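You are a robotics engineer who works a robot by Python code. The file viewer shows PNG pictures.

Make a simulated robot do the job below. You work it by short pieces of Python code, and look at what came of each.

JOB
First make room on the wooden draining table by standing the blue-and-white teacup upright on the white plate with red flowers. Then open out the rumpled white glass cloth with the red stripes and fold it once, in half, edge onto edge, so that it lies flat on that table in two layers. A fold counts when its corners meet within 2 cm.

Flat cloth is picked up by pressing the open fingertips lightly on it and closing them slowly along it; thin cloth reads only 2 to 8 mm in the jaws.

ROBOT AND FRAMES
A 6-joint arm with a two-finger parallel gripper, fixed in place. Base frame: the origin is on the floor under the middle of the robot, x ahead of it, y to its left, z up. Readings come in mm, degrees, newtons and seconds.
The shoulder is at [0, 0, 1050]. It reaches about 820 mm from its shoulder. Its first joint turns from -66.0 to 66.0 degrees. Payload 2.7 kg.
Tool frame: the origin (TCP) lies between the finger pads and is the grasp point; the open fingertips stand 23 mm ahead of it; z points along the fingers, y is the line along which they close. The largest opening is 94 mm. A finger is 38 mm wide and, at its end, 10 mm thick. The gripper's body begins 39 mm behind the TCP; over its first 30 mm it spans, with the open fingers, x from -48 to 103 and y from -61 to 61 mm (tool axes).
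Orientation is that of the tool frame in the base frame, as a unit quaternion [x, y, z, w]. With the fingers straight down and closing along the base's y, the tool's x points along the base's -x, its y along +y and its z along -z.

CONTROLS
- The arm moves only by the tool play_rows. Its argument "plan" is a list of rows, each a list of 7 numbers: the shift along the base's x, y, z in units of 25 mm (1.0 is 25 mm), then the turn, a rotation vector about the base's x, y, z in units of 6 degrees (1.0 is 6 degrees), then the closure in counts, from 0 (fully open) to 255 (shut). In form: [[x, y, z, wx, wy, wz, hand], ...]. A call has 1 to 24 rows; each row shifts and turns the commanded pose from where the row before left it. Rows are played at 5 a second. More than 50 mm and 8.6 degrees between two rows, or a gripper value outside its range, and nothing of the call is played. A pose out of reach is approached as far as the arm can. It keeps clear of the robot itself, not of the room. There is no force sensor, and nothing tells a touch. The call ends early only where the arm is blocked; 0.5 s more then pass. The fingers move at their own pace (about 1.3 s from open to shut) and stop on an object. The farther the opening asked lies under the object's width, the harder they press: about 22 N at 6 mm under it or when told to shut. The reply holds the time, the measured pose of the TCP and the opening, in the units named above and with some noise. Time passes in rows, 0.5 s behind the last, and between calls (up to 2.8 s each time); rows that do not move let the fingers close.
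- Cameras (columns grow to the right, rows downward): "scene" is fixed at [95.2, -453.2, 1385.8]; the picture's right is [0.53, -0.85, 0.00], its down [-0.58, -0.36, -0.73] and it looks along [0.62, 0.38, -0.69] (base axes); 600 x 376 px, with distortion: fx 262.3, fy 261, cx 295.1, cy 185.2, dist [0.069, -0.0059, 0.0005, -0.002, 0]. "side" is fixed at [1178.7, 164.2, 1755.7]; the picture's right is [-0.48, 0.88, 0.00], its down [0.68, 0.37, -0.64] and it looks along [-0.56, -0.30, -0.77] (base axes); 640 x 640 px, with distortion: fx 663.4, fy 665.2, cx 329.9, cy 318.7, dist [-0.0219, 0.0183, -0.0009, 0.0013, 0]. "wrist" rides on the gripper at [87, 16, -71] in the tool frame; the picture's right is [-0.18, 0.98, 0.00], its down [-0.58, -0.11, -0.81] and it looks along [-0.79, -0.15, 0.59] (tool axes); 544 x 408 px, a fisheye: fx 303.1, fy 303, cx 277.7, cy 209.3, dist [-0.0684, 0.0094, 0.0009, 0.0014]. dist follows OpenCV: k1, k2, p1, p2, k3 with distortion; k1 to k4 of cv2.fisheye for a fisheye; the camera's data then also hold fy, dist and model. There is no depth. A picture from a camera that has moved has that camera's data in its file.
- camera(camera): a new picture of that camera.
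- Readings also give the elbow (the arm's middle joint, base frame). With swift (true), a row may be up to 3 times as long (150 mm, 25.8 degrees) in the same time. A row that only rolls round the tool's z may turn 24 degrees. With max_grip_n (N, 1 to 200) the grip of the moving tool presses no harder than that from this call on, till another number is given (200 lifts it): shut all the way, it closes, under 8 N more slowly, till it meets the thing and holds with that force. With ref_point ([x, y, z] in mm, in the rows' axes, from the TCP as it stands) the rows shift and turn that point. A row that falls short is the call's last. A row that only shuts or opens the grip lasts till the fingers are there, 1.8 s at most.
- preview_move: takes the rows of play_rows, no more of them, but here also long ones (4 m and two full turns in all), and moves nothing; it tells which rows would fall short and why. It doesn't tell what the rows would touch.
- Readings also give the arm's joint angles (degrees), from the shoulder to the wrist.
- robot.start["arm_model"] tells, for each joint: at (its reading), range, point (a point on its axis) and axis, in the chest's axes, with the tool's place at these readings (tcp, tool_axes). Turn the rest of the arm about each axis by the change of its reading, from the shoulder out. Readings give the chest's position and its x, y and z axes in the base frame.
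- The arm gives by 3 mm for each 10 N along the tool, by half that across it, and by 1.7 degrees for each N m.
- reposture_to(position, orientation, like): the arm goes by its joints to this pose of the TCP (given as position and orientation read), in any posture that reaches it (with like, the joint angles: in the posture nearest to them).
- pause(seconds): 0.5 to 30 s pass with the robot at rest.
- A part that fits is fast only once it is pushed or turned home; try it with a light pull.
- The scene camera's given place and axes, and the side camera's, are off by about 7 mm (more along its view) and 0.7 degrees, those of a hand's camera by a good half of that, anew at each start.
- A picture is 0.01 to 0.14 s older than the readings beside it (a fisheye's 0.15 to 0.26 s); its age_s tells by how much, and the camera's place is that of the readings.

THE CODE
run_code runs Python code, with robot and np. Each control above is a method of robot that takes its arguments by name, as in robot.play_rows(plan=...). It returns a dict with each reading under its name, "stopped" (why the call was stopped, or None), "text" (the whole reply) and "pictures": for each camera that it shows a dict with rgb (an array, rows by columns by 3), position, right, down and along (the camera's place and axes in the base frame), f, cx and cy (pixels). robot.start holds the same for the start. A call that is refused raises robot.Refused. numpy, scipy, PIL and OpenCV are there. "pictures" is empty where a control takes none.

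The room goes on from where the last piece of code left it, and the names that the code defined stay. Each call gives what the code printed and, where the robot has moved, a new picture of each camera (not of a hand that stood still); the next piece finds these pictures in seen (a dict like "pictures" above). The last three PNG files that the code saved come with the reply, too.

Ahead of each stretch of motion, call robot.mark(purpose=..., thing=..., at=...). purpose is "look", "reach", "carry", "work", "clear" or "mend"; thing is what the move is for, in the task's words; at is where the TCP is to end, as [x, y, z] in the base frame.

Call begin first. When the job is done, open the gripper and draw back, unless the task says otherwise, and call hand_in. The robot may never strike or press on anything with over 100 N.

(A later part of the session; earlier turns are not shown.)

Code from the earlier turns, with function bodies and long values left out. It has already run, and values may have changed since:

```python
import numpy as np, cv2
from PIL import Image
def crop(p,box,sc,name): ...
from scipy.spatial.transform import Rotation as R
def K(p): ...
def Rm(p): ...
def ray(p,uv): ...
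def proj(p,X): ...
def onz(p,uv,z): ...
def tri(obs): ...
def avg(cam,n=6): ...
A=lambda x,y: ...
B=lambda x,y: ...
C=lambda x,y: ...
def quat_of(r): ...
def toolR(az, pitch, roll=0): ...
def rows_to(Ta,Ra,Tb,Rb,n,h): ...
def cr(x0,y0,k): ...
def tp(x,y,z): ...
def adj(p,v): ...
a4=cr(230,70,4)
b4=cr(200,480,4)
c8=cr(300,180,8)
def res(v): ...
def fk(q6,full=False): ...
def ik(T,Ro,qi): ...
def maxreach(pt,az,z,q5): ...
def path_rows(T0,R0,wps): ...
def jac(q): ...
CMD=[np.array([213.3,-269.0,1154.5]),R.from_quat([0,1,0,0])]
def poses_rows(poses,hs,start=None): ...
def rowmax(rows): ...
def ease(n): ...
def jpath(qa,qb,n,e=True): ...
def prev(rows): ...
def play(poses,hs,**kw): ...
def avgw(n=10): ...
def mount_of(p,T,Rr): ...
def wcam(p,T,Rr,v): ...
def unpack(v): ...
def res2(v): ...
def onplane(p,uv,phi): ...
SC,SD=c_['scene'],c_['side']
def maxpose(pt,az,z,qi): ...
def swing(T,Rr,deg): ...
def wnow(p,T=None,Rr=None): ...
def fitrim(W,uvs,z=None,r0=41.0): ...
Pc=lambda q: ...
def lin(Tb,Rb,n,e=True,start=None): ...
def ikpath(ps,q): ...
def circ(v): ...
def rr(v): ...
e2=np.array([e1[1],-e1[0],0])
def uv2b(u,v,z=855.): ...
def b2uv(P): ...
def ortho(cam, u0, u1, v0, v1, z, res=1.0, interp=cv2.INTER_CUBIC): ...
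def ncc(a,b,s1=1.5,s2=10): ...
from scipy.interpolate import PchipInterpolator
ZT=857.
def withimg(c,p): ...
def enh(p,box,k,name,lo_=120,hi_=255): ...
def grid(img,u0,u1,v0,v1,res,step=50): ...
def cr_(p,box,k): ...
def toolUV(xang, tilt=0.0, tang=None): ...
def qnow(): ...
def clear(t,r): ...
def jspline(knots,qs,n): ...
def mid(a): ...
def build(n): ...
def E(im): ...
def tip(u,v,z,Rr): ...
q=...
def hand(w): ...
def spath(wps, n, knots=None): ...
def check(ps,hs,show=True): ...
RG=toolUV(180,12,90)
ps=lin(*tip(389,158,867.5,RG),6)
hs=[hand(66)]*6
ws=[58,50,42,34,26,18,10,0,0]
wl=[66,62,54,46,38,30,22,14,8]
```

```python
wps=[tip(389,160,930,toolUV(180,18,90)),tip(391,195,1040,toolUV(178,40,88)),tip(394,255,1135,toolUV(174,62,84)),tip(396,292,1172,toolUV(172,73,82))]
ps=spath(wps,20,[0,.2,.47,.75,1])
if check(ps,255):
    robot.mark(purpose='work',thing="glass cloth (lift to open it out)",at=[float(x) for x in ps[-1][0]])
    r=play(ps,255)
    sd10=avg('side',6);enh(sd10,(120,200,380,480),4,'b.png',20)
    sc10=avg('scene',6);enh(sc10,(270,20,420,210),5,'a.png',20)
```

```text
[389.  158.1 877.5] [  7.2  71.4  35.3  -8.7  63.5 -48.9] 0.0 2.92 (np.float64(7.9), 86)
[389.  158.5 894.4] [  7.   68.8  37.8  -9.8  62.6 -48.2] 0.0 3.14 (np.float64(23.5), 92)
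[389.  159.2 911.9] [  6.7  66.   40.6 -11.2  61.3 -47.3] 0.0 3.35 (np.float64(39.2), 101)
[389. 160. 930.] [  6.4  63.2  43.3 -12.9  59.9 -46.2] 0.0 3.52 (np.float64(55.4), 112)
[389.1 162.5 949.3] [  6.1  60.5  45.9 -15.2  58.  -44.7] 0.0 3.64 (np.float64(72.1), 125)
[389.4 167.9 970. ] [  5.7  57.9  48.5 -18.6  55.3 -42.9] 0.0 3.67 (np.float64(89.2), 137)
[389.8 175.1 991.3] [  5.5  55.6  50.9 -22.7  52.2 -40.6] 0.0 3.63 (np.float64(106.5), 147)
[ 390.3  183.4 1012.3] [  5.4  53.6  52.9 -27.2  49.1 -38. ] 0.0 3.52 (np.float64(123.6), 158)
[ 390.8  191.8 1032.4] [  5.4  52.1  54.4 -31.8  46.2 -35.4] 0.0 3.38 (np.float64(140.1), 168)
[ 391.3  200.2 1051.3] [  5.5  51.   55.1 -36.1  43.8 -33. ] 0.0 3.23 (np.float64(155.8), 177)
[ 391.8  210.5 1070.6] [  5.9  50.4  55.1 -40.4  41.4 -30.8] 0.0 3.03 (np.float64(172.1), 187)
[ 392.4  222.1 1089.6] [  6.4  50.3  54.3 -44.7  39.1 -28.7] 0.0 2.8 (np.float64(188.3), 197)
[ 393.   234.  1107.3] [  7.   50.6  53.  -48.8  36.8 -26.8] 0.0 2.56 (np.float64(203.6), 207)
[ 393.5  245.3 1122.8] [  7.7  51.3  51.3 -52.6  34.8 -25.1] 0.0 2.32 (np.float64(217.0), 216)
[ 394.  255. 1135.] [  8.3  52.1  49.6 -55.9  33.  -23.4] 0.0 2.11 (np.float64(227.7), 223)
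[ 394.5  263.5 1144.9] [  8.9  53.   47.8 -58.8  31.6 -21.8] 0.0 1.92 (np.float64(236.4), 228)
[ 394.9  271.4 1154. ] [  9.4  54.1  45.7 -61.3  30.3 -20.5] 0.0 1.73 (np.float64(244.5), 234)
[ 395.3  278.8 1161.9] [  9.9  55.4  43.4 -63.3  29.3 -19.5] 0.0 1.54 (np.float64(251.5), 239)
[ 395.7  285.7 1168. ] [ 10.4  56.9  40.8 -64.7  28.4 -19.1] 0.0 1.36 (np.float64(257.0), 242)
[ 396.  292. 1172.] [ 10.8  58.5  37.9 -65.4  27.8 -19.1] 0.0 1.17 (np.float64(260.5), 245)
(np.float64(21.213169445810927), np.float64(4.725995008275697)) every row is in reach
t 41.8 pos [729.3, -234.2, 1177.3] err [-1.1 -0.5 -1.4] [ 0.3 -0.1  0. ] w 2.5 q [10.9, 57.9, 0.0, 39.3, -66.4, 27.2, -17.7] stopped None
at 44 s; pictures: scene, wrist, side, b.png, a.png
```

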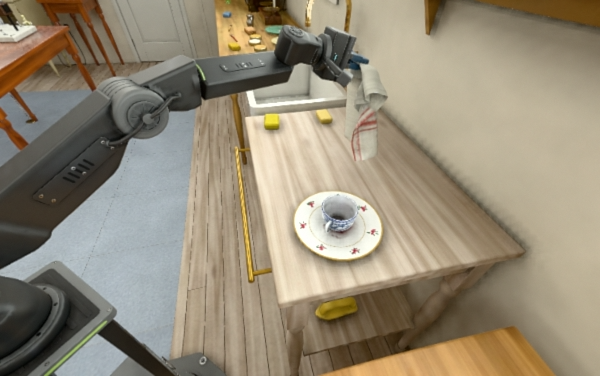

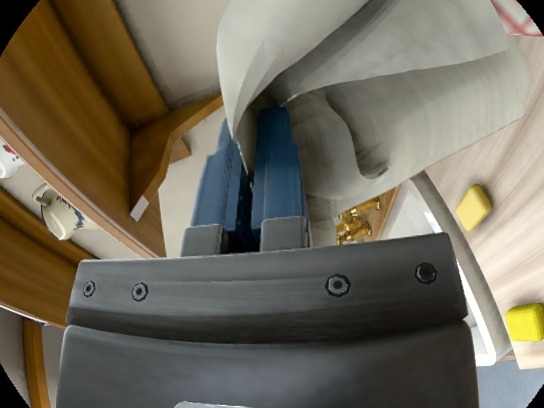

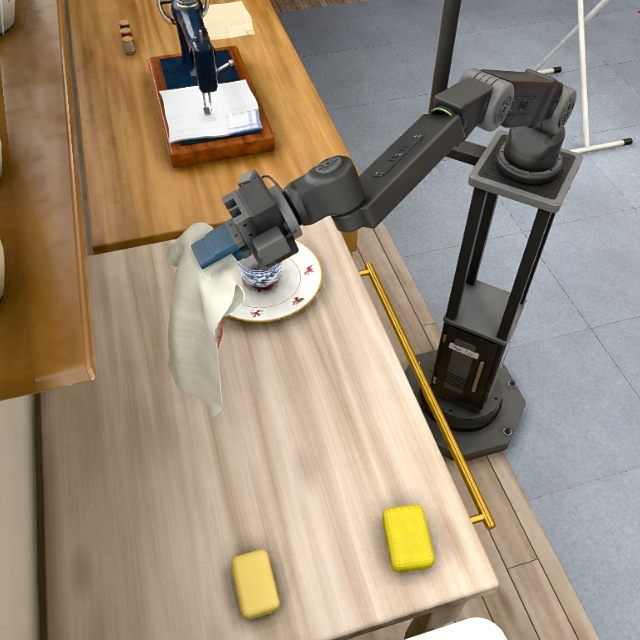

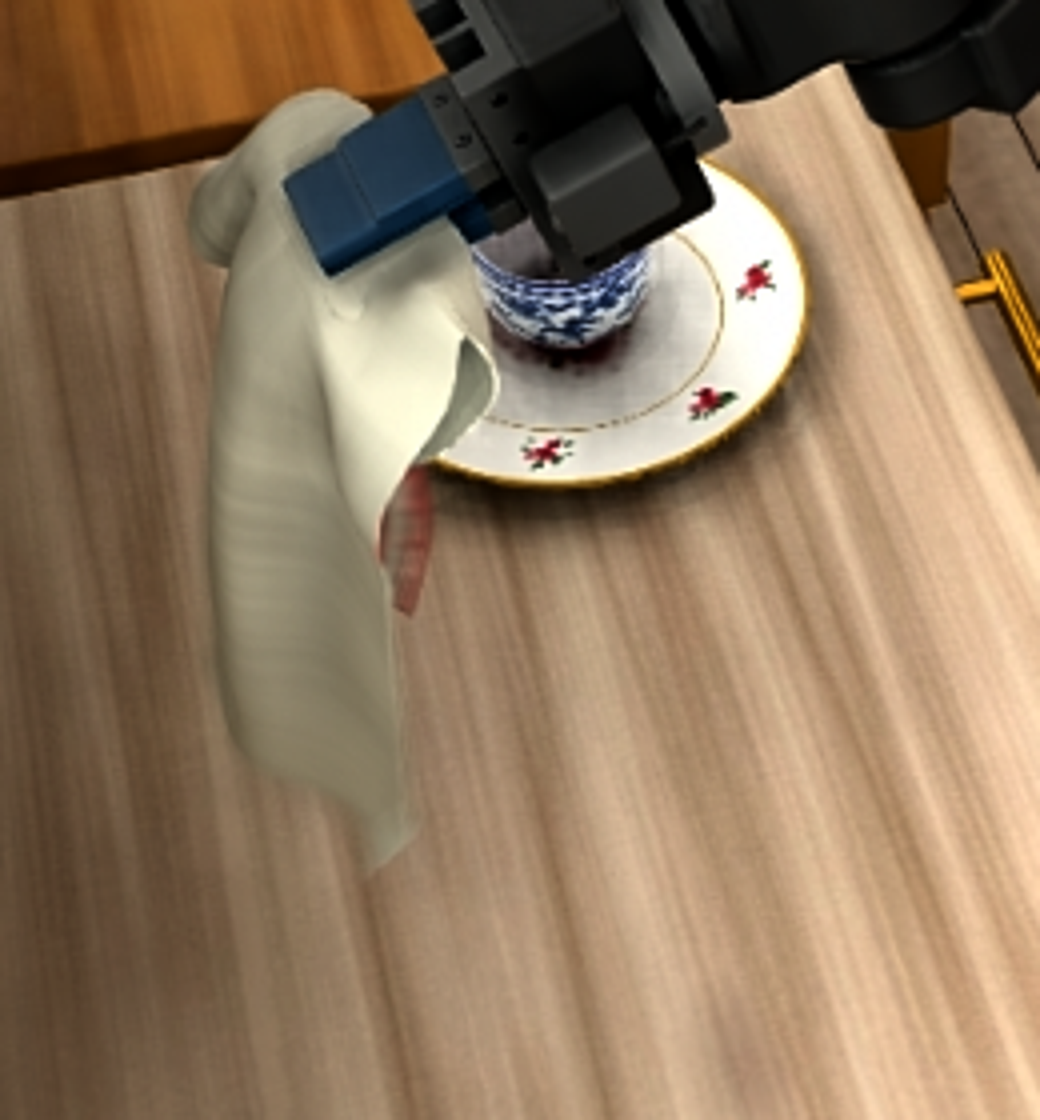

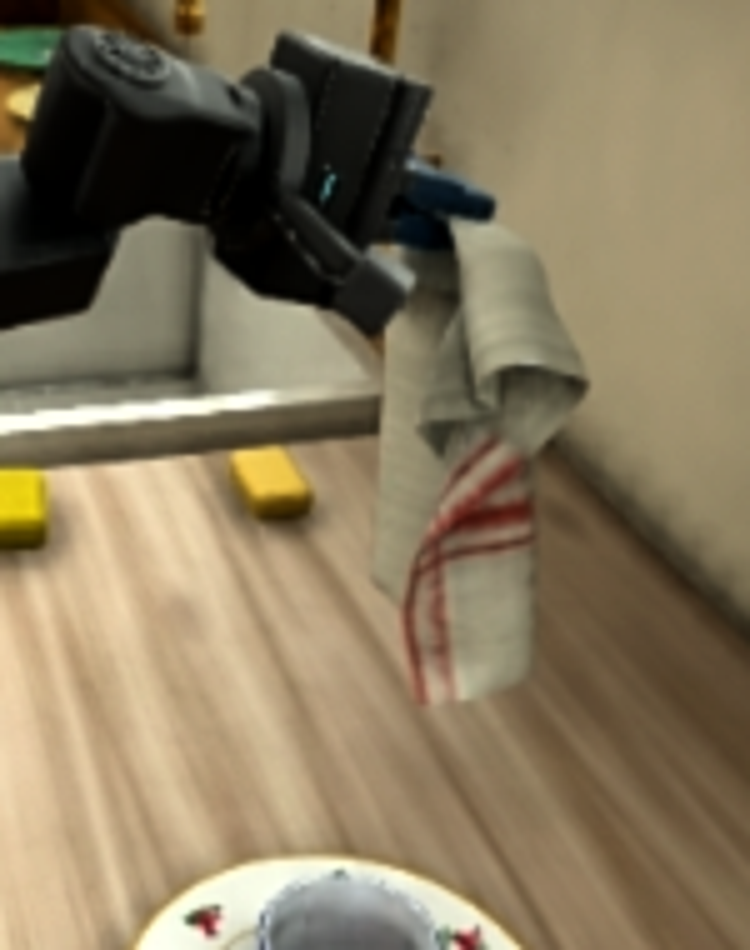

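```python
f4=cr(120,200,4);f5=cr(270,20,5)
for k,a,b in(('red corner',f4(410,616),f5(422,703)),('other',f4(372,875),f5(372,578)),('other2',f4(418,830),f5(372,578)),('tip',f4(283,183),f5(494,205))):
    X,rs=tri([(SD,a),(SC,b)]);print(k,b2uv(X),rs)
w10,_=avgw(8);W10=wnow(w10)
crop(w10,(180,0,544,260),3.5,'c.png')
crop(sc10,(335,50,400,170),9,'a.png');crop(sd10,(155,210,255,425),6,'b.png')
```

```text
red corner [342.4 286.2 912.2] [array([-3.3, -0.6]), array([-1.8,  0.2])]
other [465.1 311.3 920.8] [array([4.2, 0.5]), array([ 1.8, -0.2])]
other2 [453.3 298.3 928.9] [array([-0.6, -0.1]), array([-0.3,  0. ])]
tip [ 377.   295.  1179.3] [array([1. , 0.3]), array([ 0.6, -0.2])]
at 44 s; pictures: c.png, a.png, b.png
```

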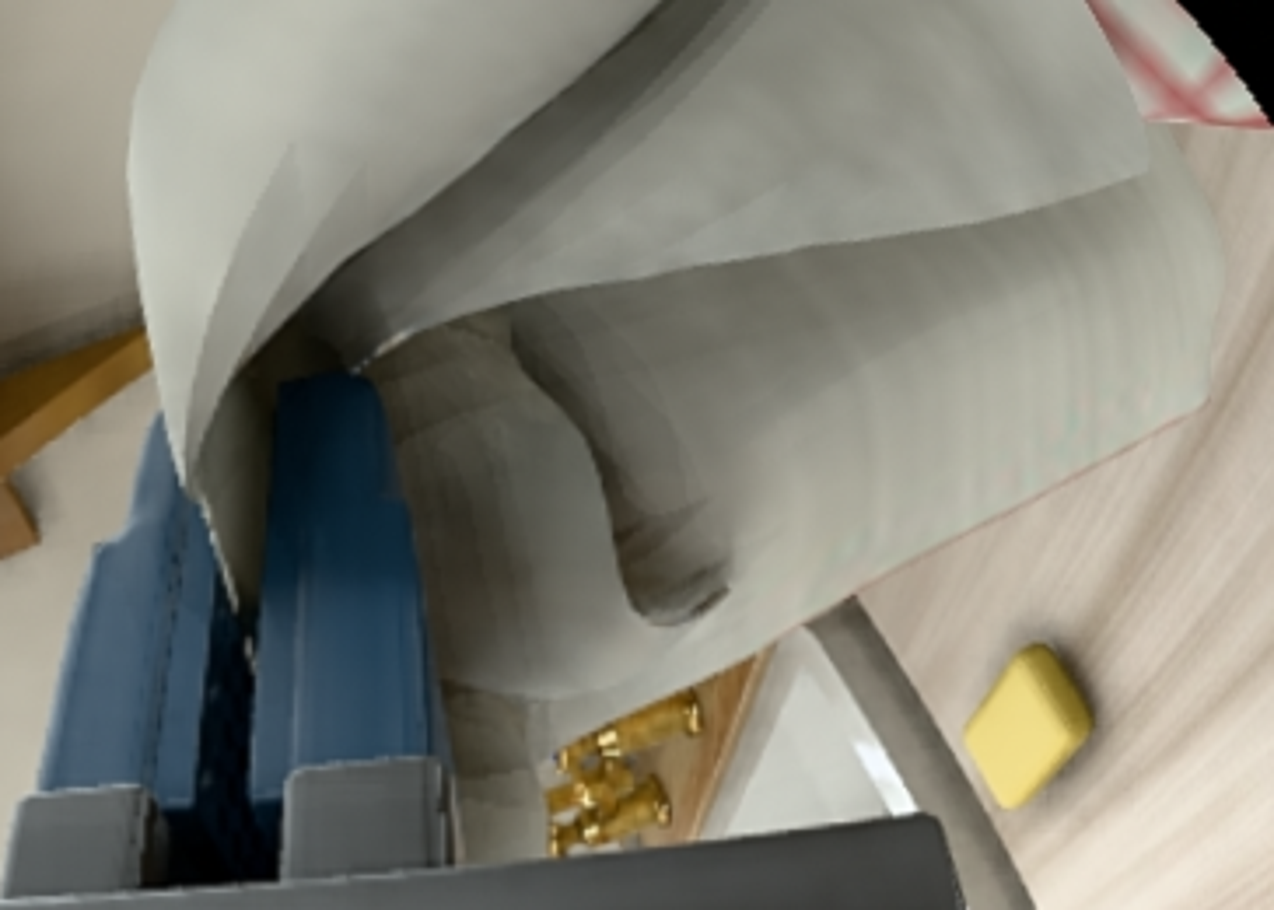

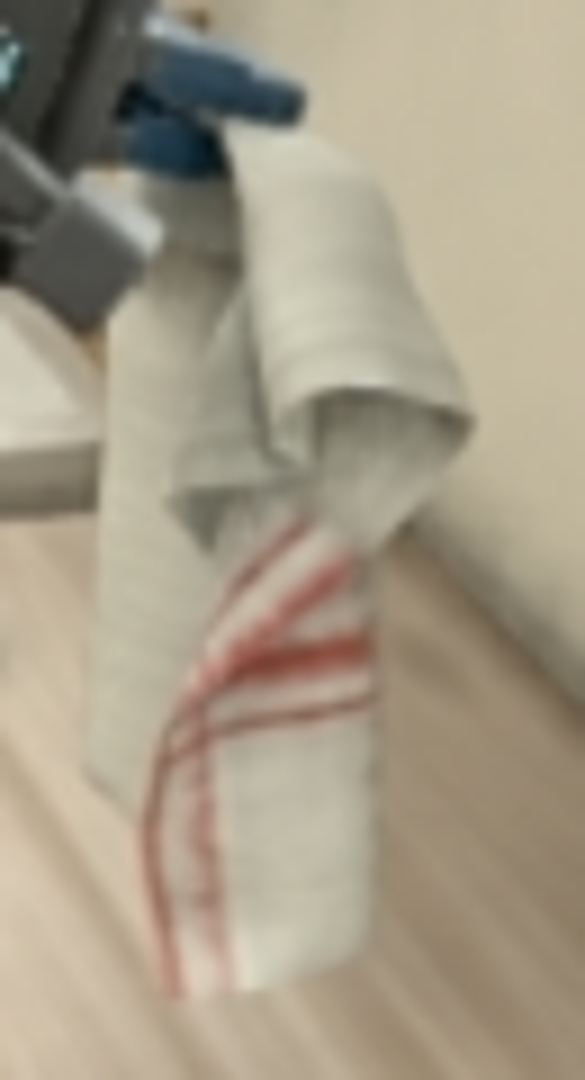

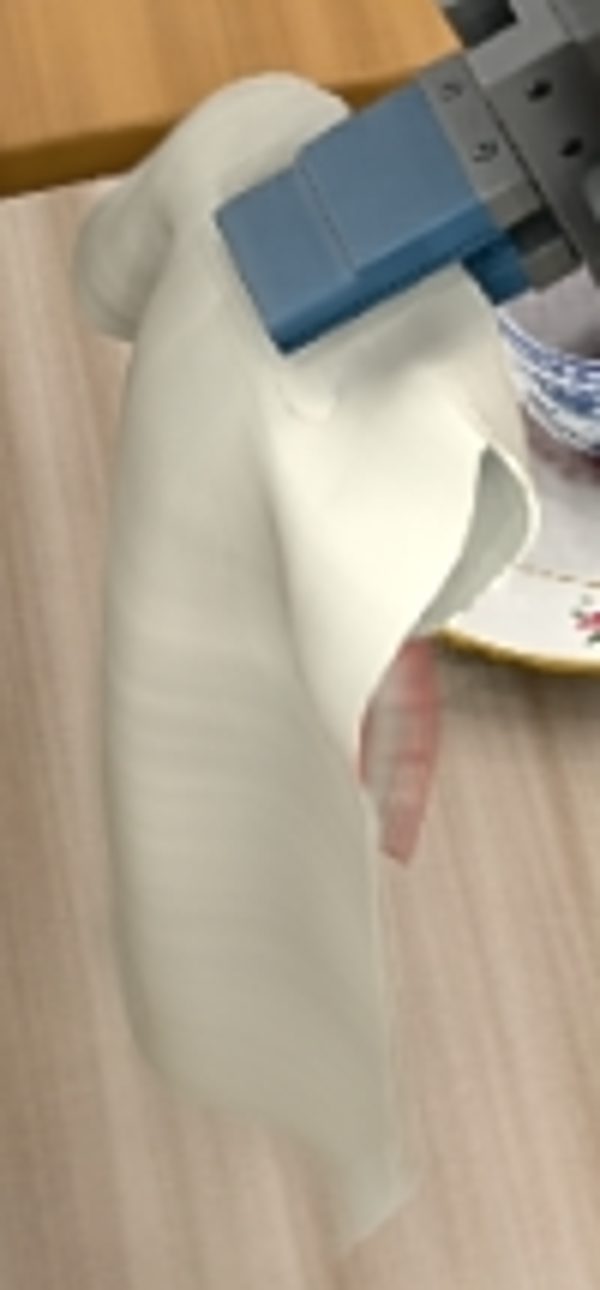

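```python
g6=cr(155,210,6);g9=cr(335,50,9);g35=cr(180,0,3.5)
for k,o in {'+u corner':[(SD,g6(420,1190)),(SC,g9(85,770)),(W10,g35(1205,403))],'+u b':[(SD,g6(345,1250)),(W10,g35(1205,403)),(SC,g9(85,770))],
 'A':[(SC,g9(170,495)),(W10,g35(1148,175))],'A2':[(SC,g9(208,548)),(W10,g35(1148,175))]}.items():
    X,rs=tri(o);print(k,b2uv(X),rs)
for z in(915,925,935):
    print(z,'side',b2uv(onz(SD,[g6(*q) for q in((120,960),(145,1055),(200,1100),(280,1135),(345,1250),(420,1190),(405,865),(380,850))],z))[:,:2].round().tolist())
    print(z,'scene',b2uv(onz(SC,[g9(*q) for q in((175,1000),(240,990),(320,975),(370,940),(85,770),(140,825))],z))[:,:2].round().tolist())
    print(z,'wrist',b2uv(onz(W10,[g35(*q) for q in((1205,403),(1215,330),(1225,260),(1205,190),(1175,130))],z))[:,:2].round().tolist())
import shutil;print(shutil.which('gcc'),shutil.which('cc'));import os;print(os.cpu_count())
```

```text
+u corner [455.4 300.2 929.8] [array([-2.2,  0.3]), array([ 0.1, -0.6]), array([3.3, 2. ])]
+u b [463.9 310.4 920.5] [array([5.2, 0.3]), array([-2. , -1.1]), array([1.7, 0.2])]
A [ 343.5  260.  1090.6] [array([ 0.3, -0.1]), array([1.6, 1.5])]
A2 [ 353.6  276.4 1066.9] [array([-1. ,  0.3]), array([-4.2, -4. ])]
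915 side [[357.0, 358.0], [388.0, 356.0], [405.0, 345.0], [421.0, 327.0], [458.0, 318.0], [446.0, 297.0], [347.0, 282.0], [341.0, 287.0]]
915 scene [[337.0, 289.0], [337.0, 312.0], [339.0, 341.0], [354.0, 366.0], [474.0, 309.0], [436.0, 316.0]]
915 wrist [[466.0, 310.0], [444.0, 318.0], [424.0, 324.0], [410.0, 338.0], [401.0, 353.0]]
925 side [[364.0, 357.0], [395.0, 355.0], [412.0, 344.0], [428.0, 327.0], [464.0, 317.0], [453.0, 297.0], [355.0, 282.0], [348.0, 287.0]]
925 scene [[325.0, 282.0], [325.0, 305.0], [327.0, 333.0], [341.0, 357.0], [459.0, 302.0], [422.0, 309.0]]
925 wrist [[460.0, 306.0], [439.0, 314.0], [419.0, 320.0], [406.0, 333.0], [397.0, 348.0]]
935 side [[372.0, 356.0], [402.0, 355.0], [419.0, 344.0], [434.0, 327.0], [471.0, 317.0], [459.0, 297.0], [363.0, 282.0], [356.0, 288.0]]
935 scene [[313.0, 276.0], [314.0, 298.0], [315.0, 326.0], [329.0, 349.0], [445.0, 295.0], [408.0, 301.0]]
935 wrist [[454.0, 302.0], [434.0, 310.0], [415.0, 315.0], [402.0, 328.0], [393.0, 342.0]]
None None
2
at 44 s; pictures: none, as the robot has not moved
```

```python
wps=[tip(378,306,1140,toolUV(158,72,68)),tip(376,296,1118,toolUV(155,68,65)),tip(381,268,1103,toolUV(155,61,65)),tip(387,233,1078,toolUV(160,52,70)),tip(391,178,1020,toolUV(170,38,80))]
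ps=spath(wps,20,[0,.22,.38,.54,.72,1])
if check(ps,255):
    robot.mark(purpose='work',thing="glass cloth (lay it out flat)",at=[float(x) for x in tip(388,52,866,toolUV(180))[0]])
    r=play(ps,255)
    sd11=avg('side',6);enh(sd11,(140,230,400,490),4,'b.png',20)
    sc11=avg('scene',6);enh(sc11,(270,60,400,210),7,'a.png',20)
```

```text
[ 390.1  298.2 1164.4] [ 12.7  57.   42.  -65.4  21.2 -20.2] 0.0 1.05 (np.float64(252.9), 237)
[ 384.9  302.9 1157. ] [ 14.3  56.3  44.4 -63.5  15.8 -23.1] 0.0 0.82 (np.float64(245.5), 230)
[ 380.9  305.7 1149.8] [ 15.4  55.9  45.9 -59.6  11.8 -27.9] 0.0 0.6 (np.float64(238.4), 222)
[ 378.4  306.4 1142.8] [ 16.   55.7  47.1 -54.6   9.  -33.4] 0.0 0.43 (np.float64(231.5), 213)
[ 377.6  304.9 1135.7] [ 16.2  55.3  48.4 -50.2   7.4 -38.1] 0.0 0.33 (np.float64(224.6), 206)
[ 377.1  302.1 1128.4] [ 15.8  55.1  47.9 -37.2   8.1 -51.3] 0.0 0.4 (np.float64(217.7), 201)
[ 376.5  298.5 1121.6] [ 15.5  54.9  47.5 -27.1   9.8 -61.6] 0.0 0.56 (np.float64(211.3), 196)
[ 375.9  293.9 1115.9] [ 15.3  54.3  48.3 -23.5  11.1 -65. ] 0.0 0.7 (np.float64(206.3), 194)
[ 377.   285.9 1111.4] [ 14.8  53.1  50.  -22.3  12.7 -65.9] 0.0 0.86 (np.float64(202.6), 191)
[ 379.3  275.9 1107. ] [ 14.1  51.7  51.9 -21.5  14.6 -66.4] 0.0 1.06 (np.float64(199.3), 190)
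[ 381.4  266.1 1101.9] [ 13.4  50.6  53.5 -20.7  16.6 -66.8] 0.0 1.26 (np.float64(195.2), 188)
[ 383.2  256.6 1095.7] [ 12.7  49.6  55.3 -22.5  18.6 -64.1] 0.0 1.46 (np.float64(190.3), 185)
[ 384.9  246.8 1088.8] [ 11.7  48.8  57.1 -25.7  20.9 -59.6] 0.0 1.67 (np.float64(184.8), 182)
[ 386.5  236.9 1081.2] [ 10.8  48.3  58.5 -28.2  23.5 -55.5] 0.0 1.91 (np.float64(178.7), 178)
[ 387.7  227.2 1073. ] [  9.9  47.8  59.7 -29.2  26.  -52.9] 0.0 2.15 (np.float64(172.0), 174)
[ 388.7  217.4 1063.9] [  9.   47.6  60.7 -29.8  28.5 -50.5] 0.0 2.38 (np.float64(164.5), 169)
[ 389.6  207.6 1054.1] [  8.2  47.4  61.7 -30.1  30.9 -48.4] 0.0 2.61 (np.float64(156.4), 165)
[ 390.3  197.7 1043.4] [  7.4  47.5  62.4 -30.   33.3 -46.3] 0.0 2.84 (np.float64(147.5), 160)
[ 390.7  187.9 1032.1] [  6.6  47.6  63.1 -29.8  35.6 -44.2] 0.0 3.06 (np.float64(138.0), 156)
[ 391.  178. 1020.] [  5.9  47.9  63.8 -29.4  37.8 -42.2] 0.0 3.26 (np.float64(127.9), 153)
(np.float64(14.719008819431952), np.float64(4.259004712952215)) every row is in reach
t 48.6 pos [652.1, -161.3, 1039.0] err [-0.3  0.3  0.9] [ 0.2 -0.1 -0.1] w 2.5 q [5.9, 47.9, 0.0, 63.6, -29.0, 37.9, -42.4] stopped None
at 49 s; pictures: scene, wrist, side, b.png, a.png
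```

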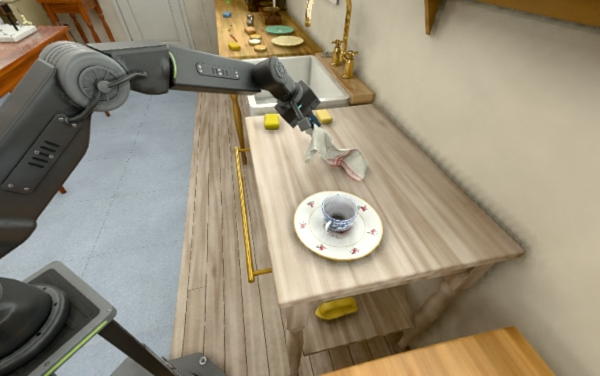

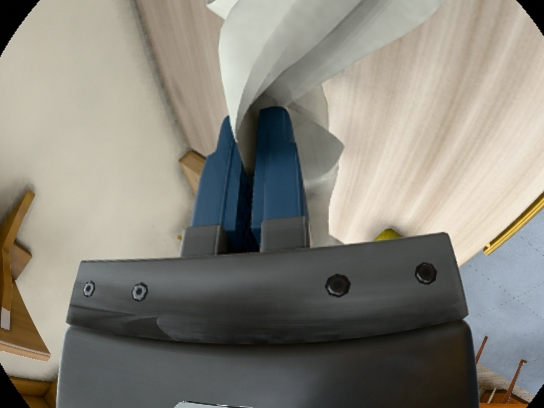

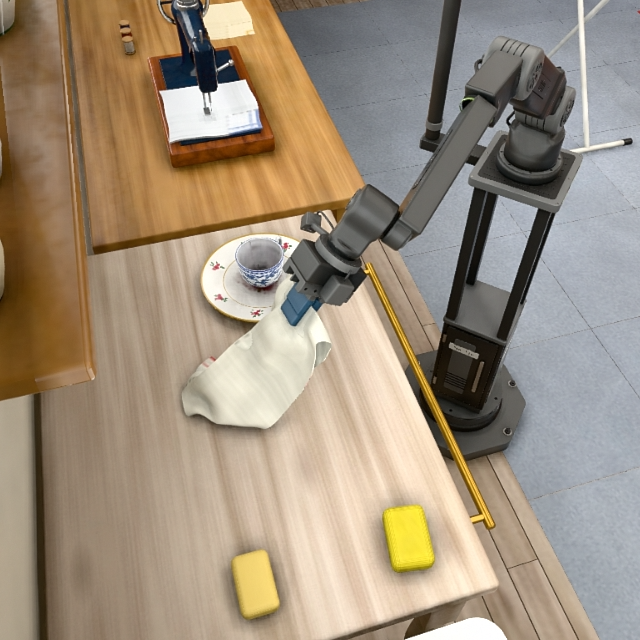

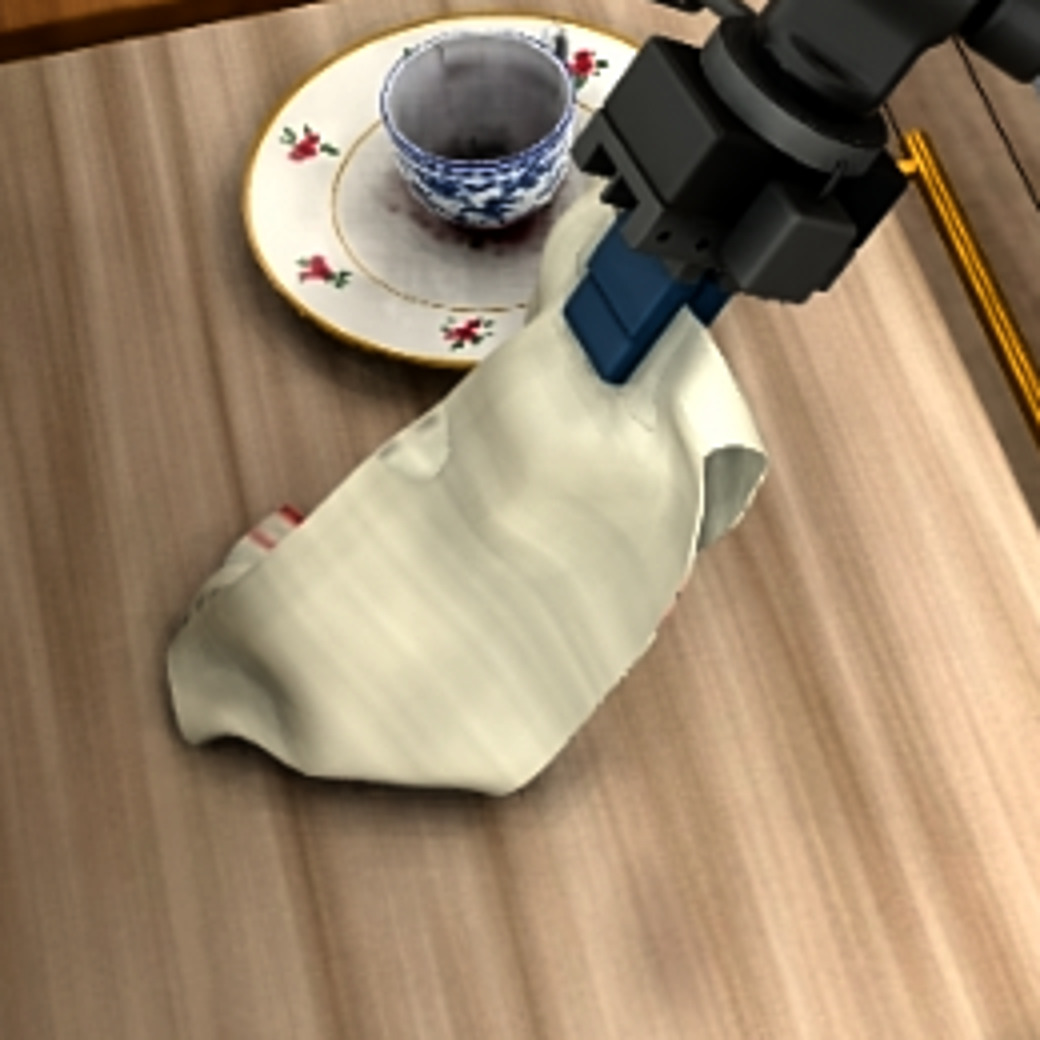

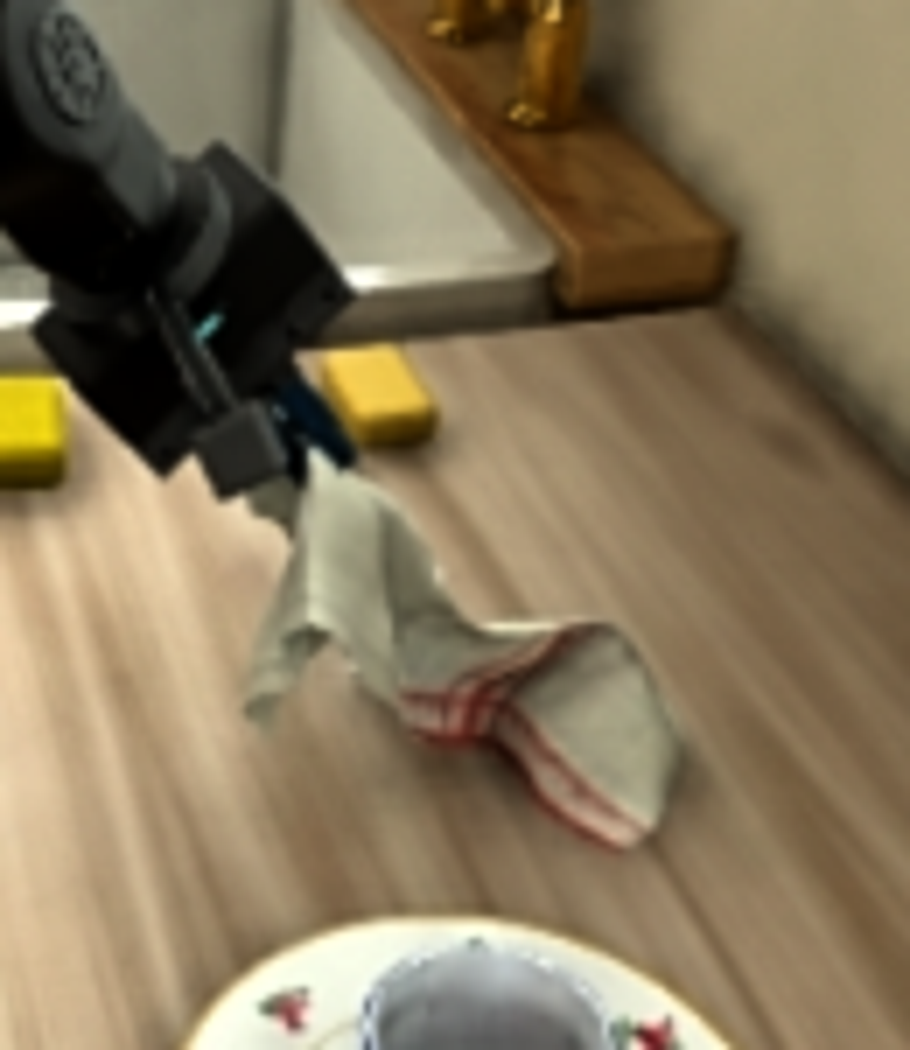

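```python
h4=cr(140,230,4);h7=cr(270,60,7)
print('red',*[ (b2uv(X),rs) for X,rs in [tri([(SD,h4(288,505)),(SC,h7(630,850))])]])
print(b2uv(onz(SD,[h4(*q) for q in((288,505),(170,660),(190,745),(305,775),(510,795))],860)))
print(b2uv(onz(SC,[h7(*q) for q in((630,850),(680,760))],860)))
crop(sd11,(170,330,320,445),8,'b.png');crop(sc11,(295,120,380,195),13,'a.png')
```

```text
red (array([303.5, 300. , 860.5]), [array([-1.6, -0.3]), array([-0.9,  0.1])])
[[304.5 297.6 860. ]
 [367.1 356.4 860. ]
 [408.4 354.9 860. ]
 [434.1 314.4 860. ]
 [464.8 240.5 860. ]]
[[303.8 303.1 860. ]
 [356.2 349.4 860. ]]
at 49 s; pictures: b.png, a.png
```

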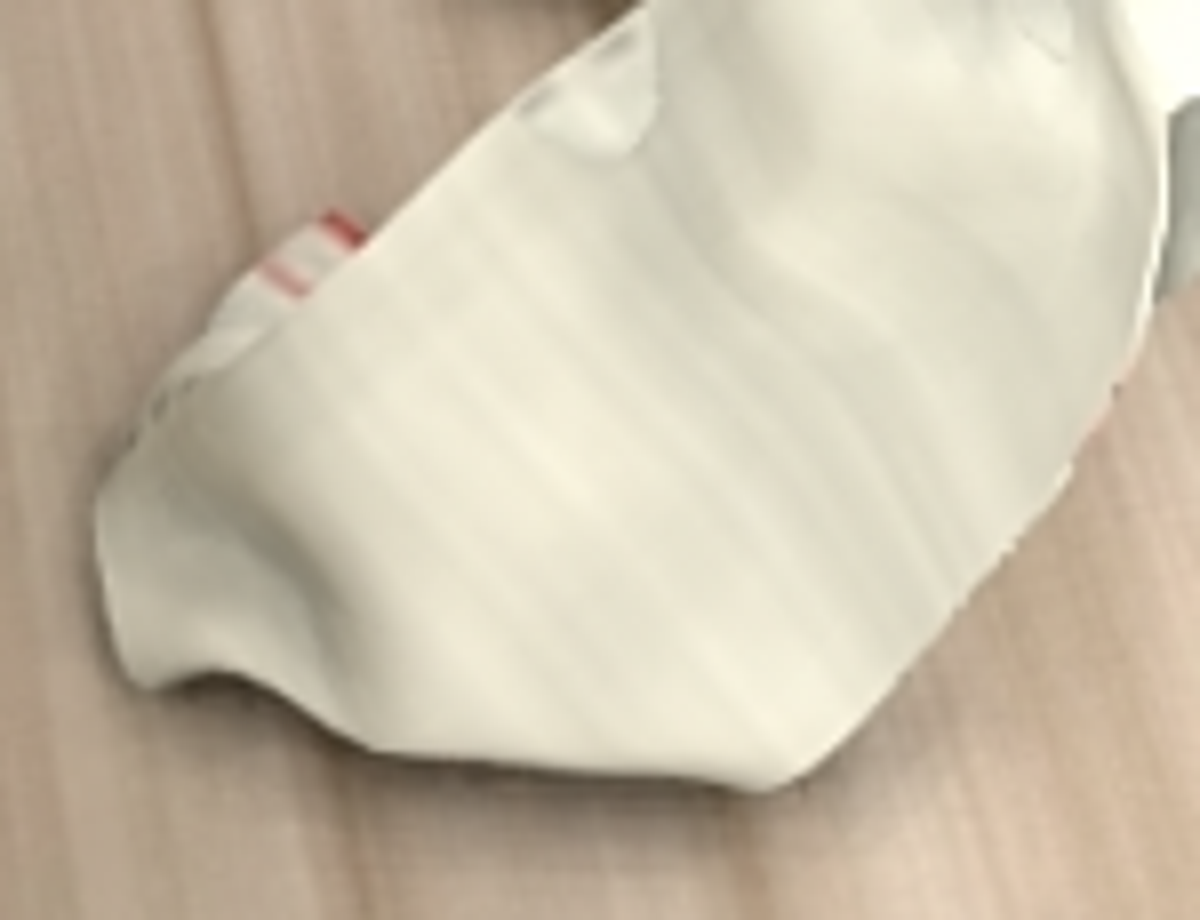

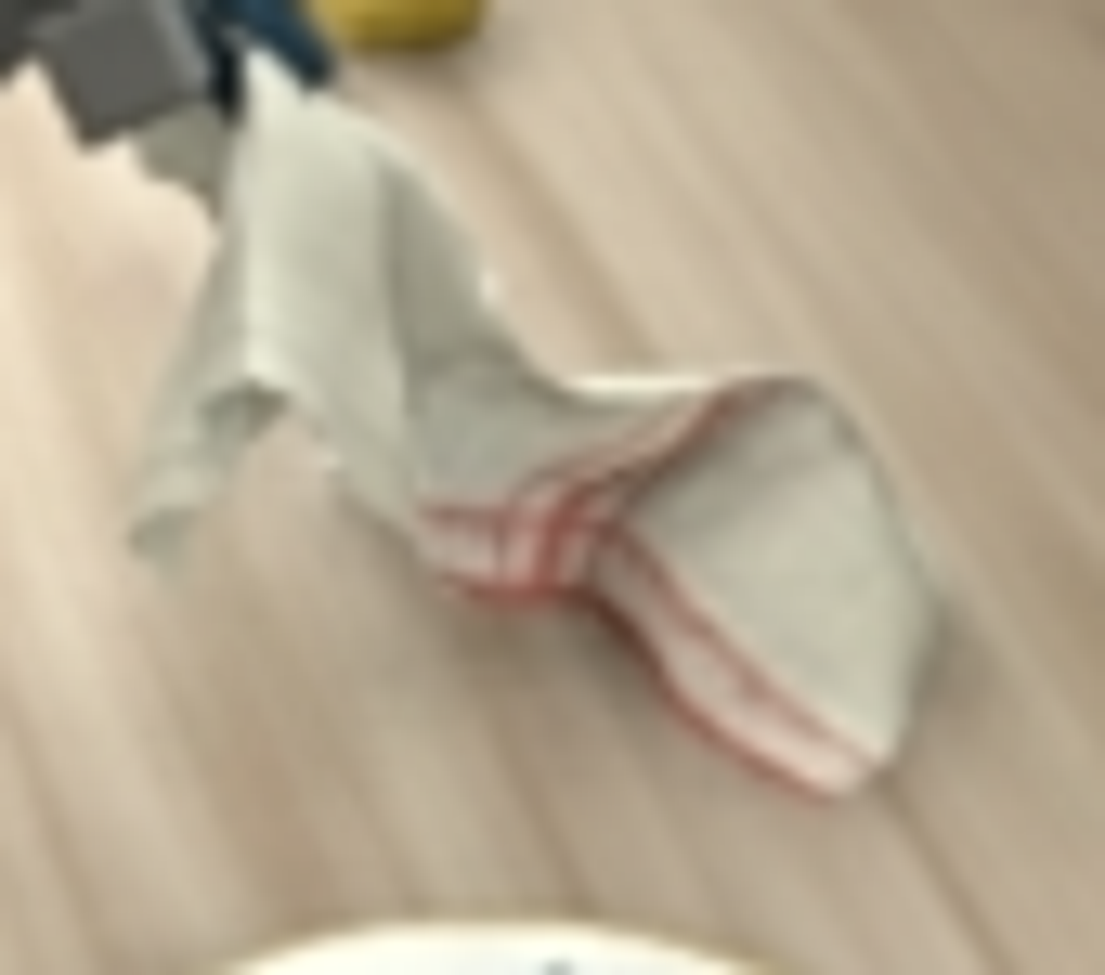

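```python
wps=[tip(391,112,955,toolUV(176,28,86)),tip(388,55,895,toolUV(180,18,90))]
ps=spath(wps,12,[0,.5,1])
if check(ps,255,False):
    r=play(ps,255)
    sd12=avg('side',6);enh(sd12,(160,250,420,490),4,'b.png',20)
    sc12=avg('scene',6);enh(sc12,(245,90,385,210),8,'a.png',20)
```

```text
(np.float64(15.50967404487279), np.float64(2.023797206557074)) every row is in reach
t 51.8 pos [569.5, -79.9, 917.1] err [-0.5 -0.2  0.2] [0.  0.1 0.2] w 2.5 q [-0.4, 47.4, 0.0, 81.4, -19.8, 40.2, -30.7] stopped None
at 52 s; pictures: scene, wrist, side, b.png, a.png
```

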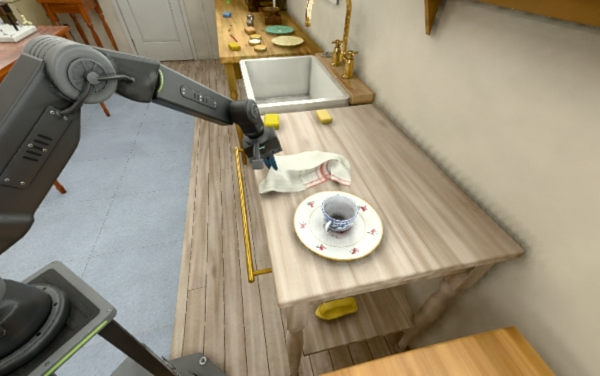

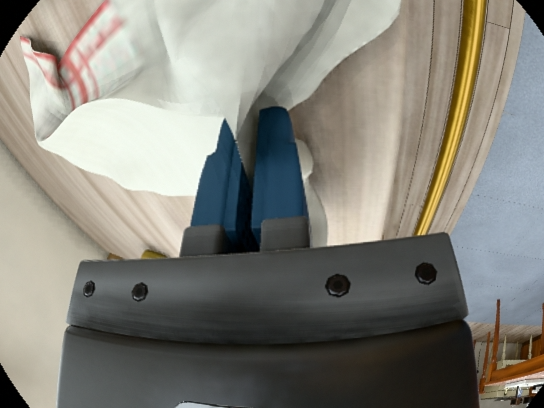

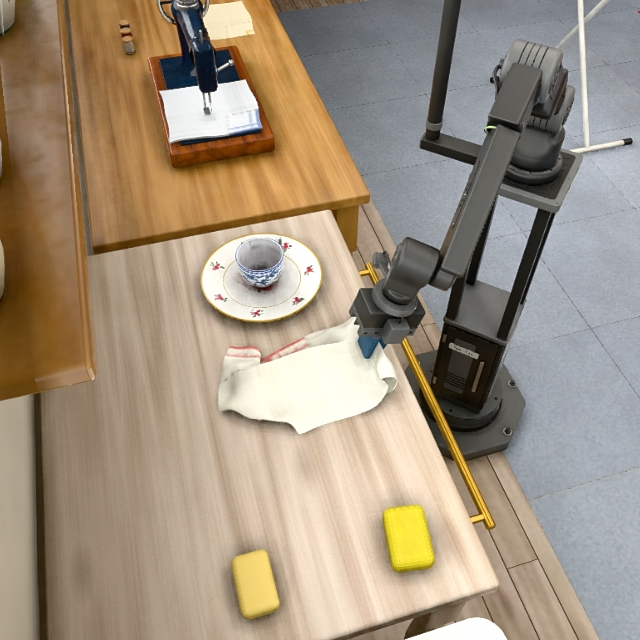

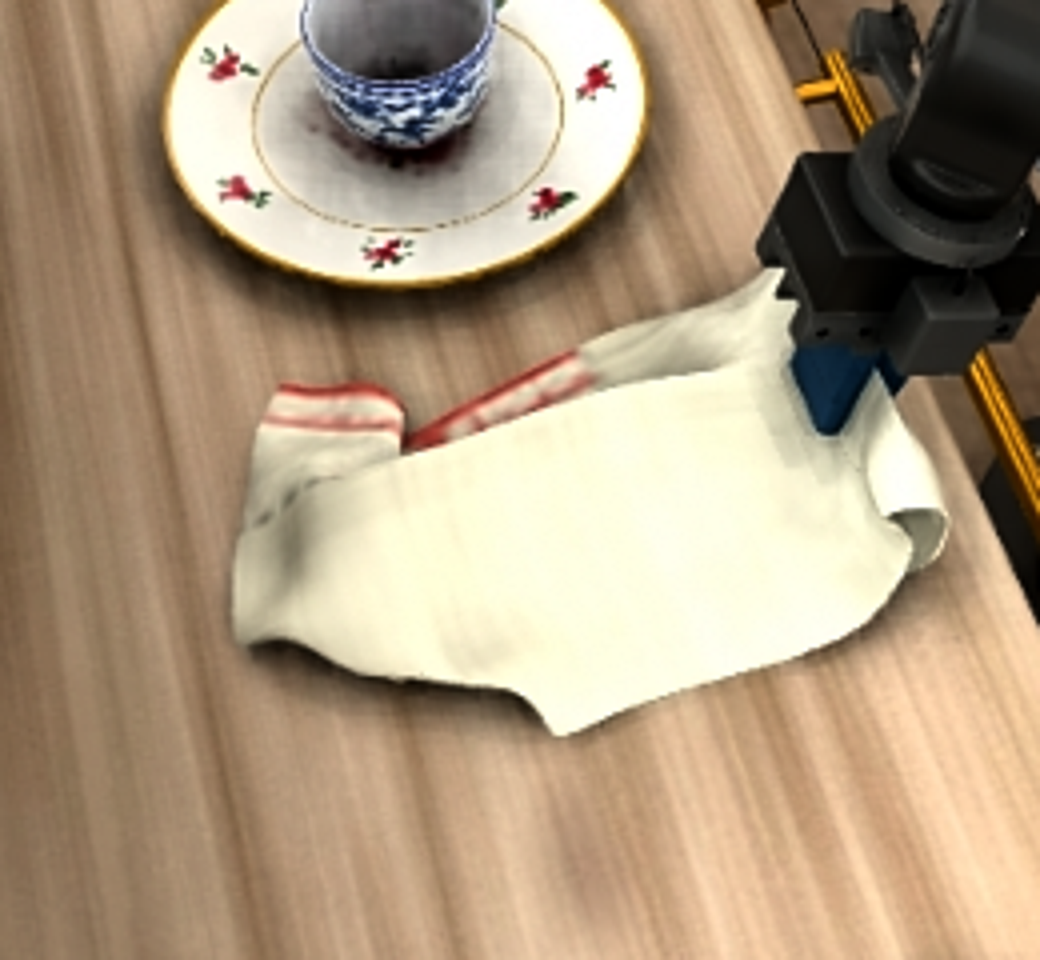

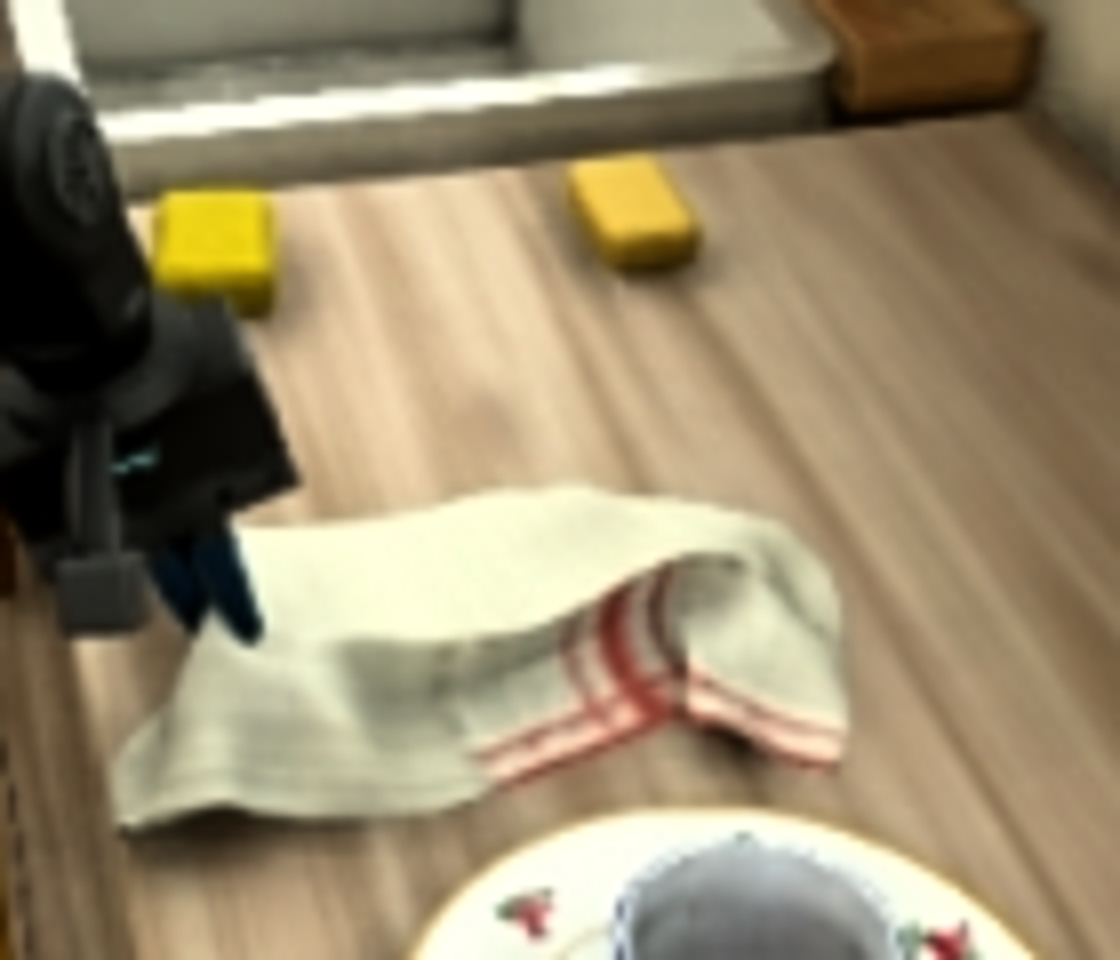

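```python
w12,_=avgw(8);W12=wnow(w12)
bx=(240,560,-30,370)
Image.fromarray(np.hstack([grid(E(ortho(c,*bx,860,.6)),*bx,.6) for c in(withimg(SD,sd12),withimg(SC,sc12),W12)])).save('a.png')
enh(w12,(0,0,420,260),3,'b.png',40)
enh(sd12,(205,315,405,445),6.5,'c.png',150)
```

```text
at 52 s; pictures: a.png, b.png, c.png
```

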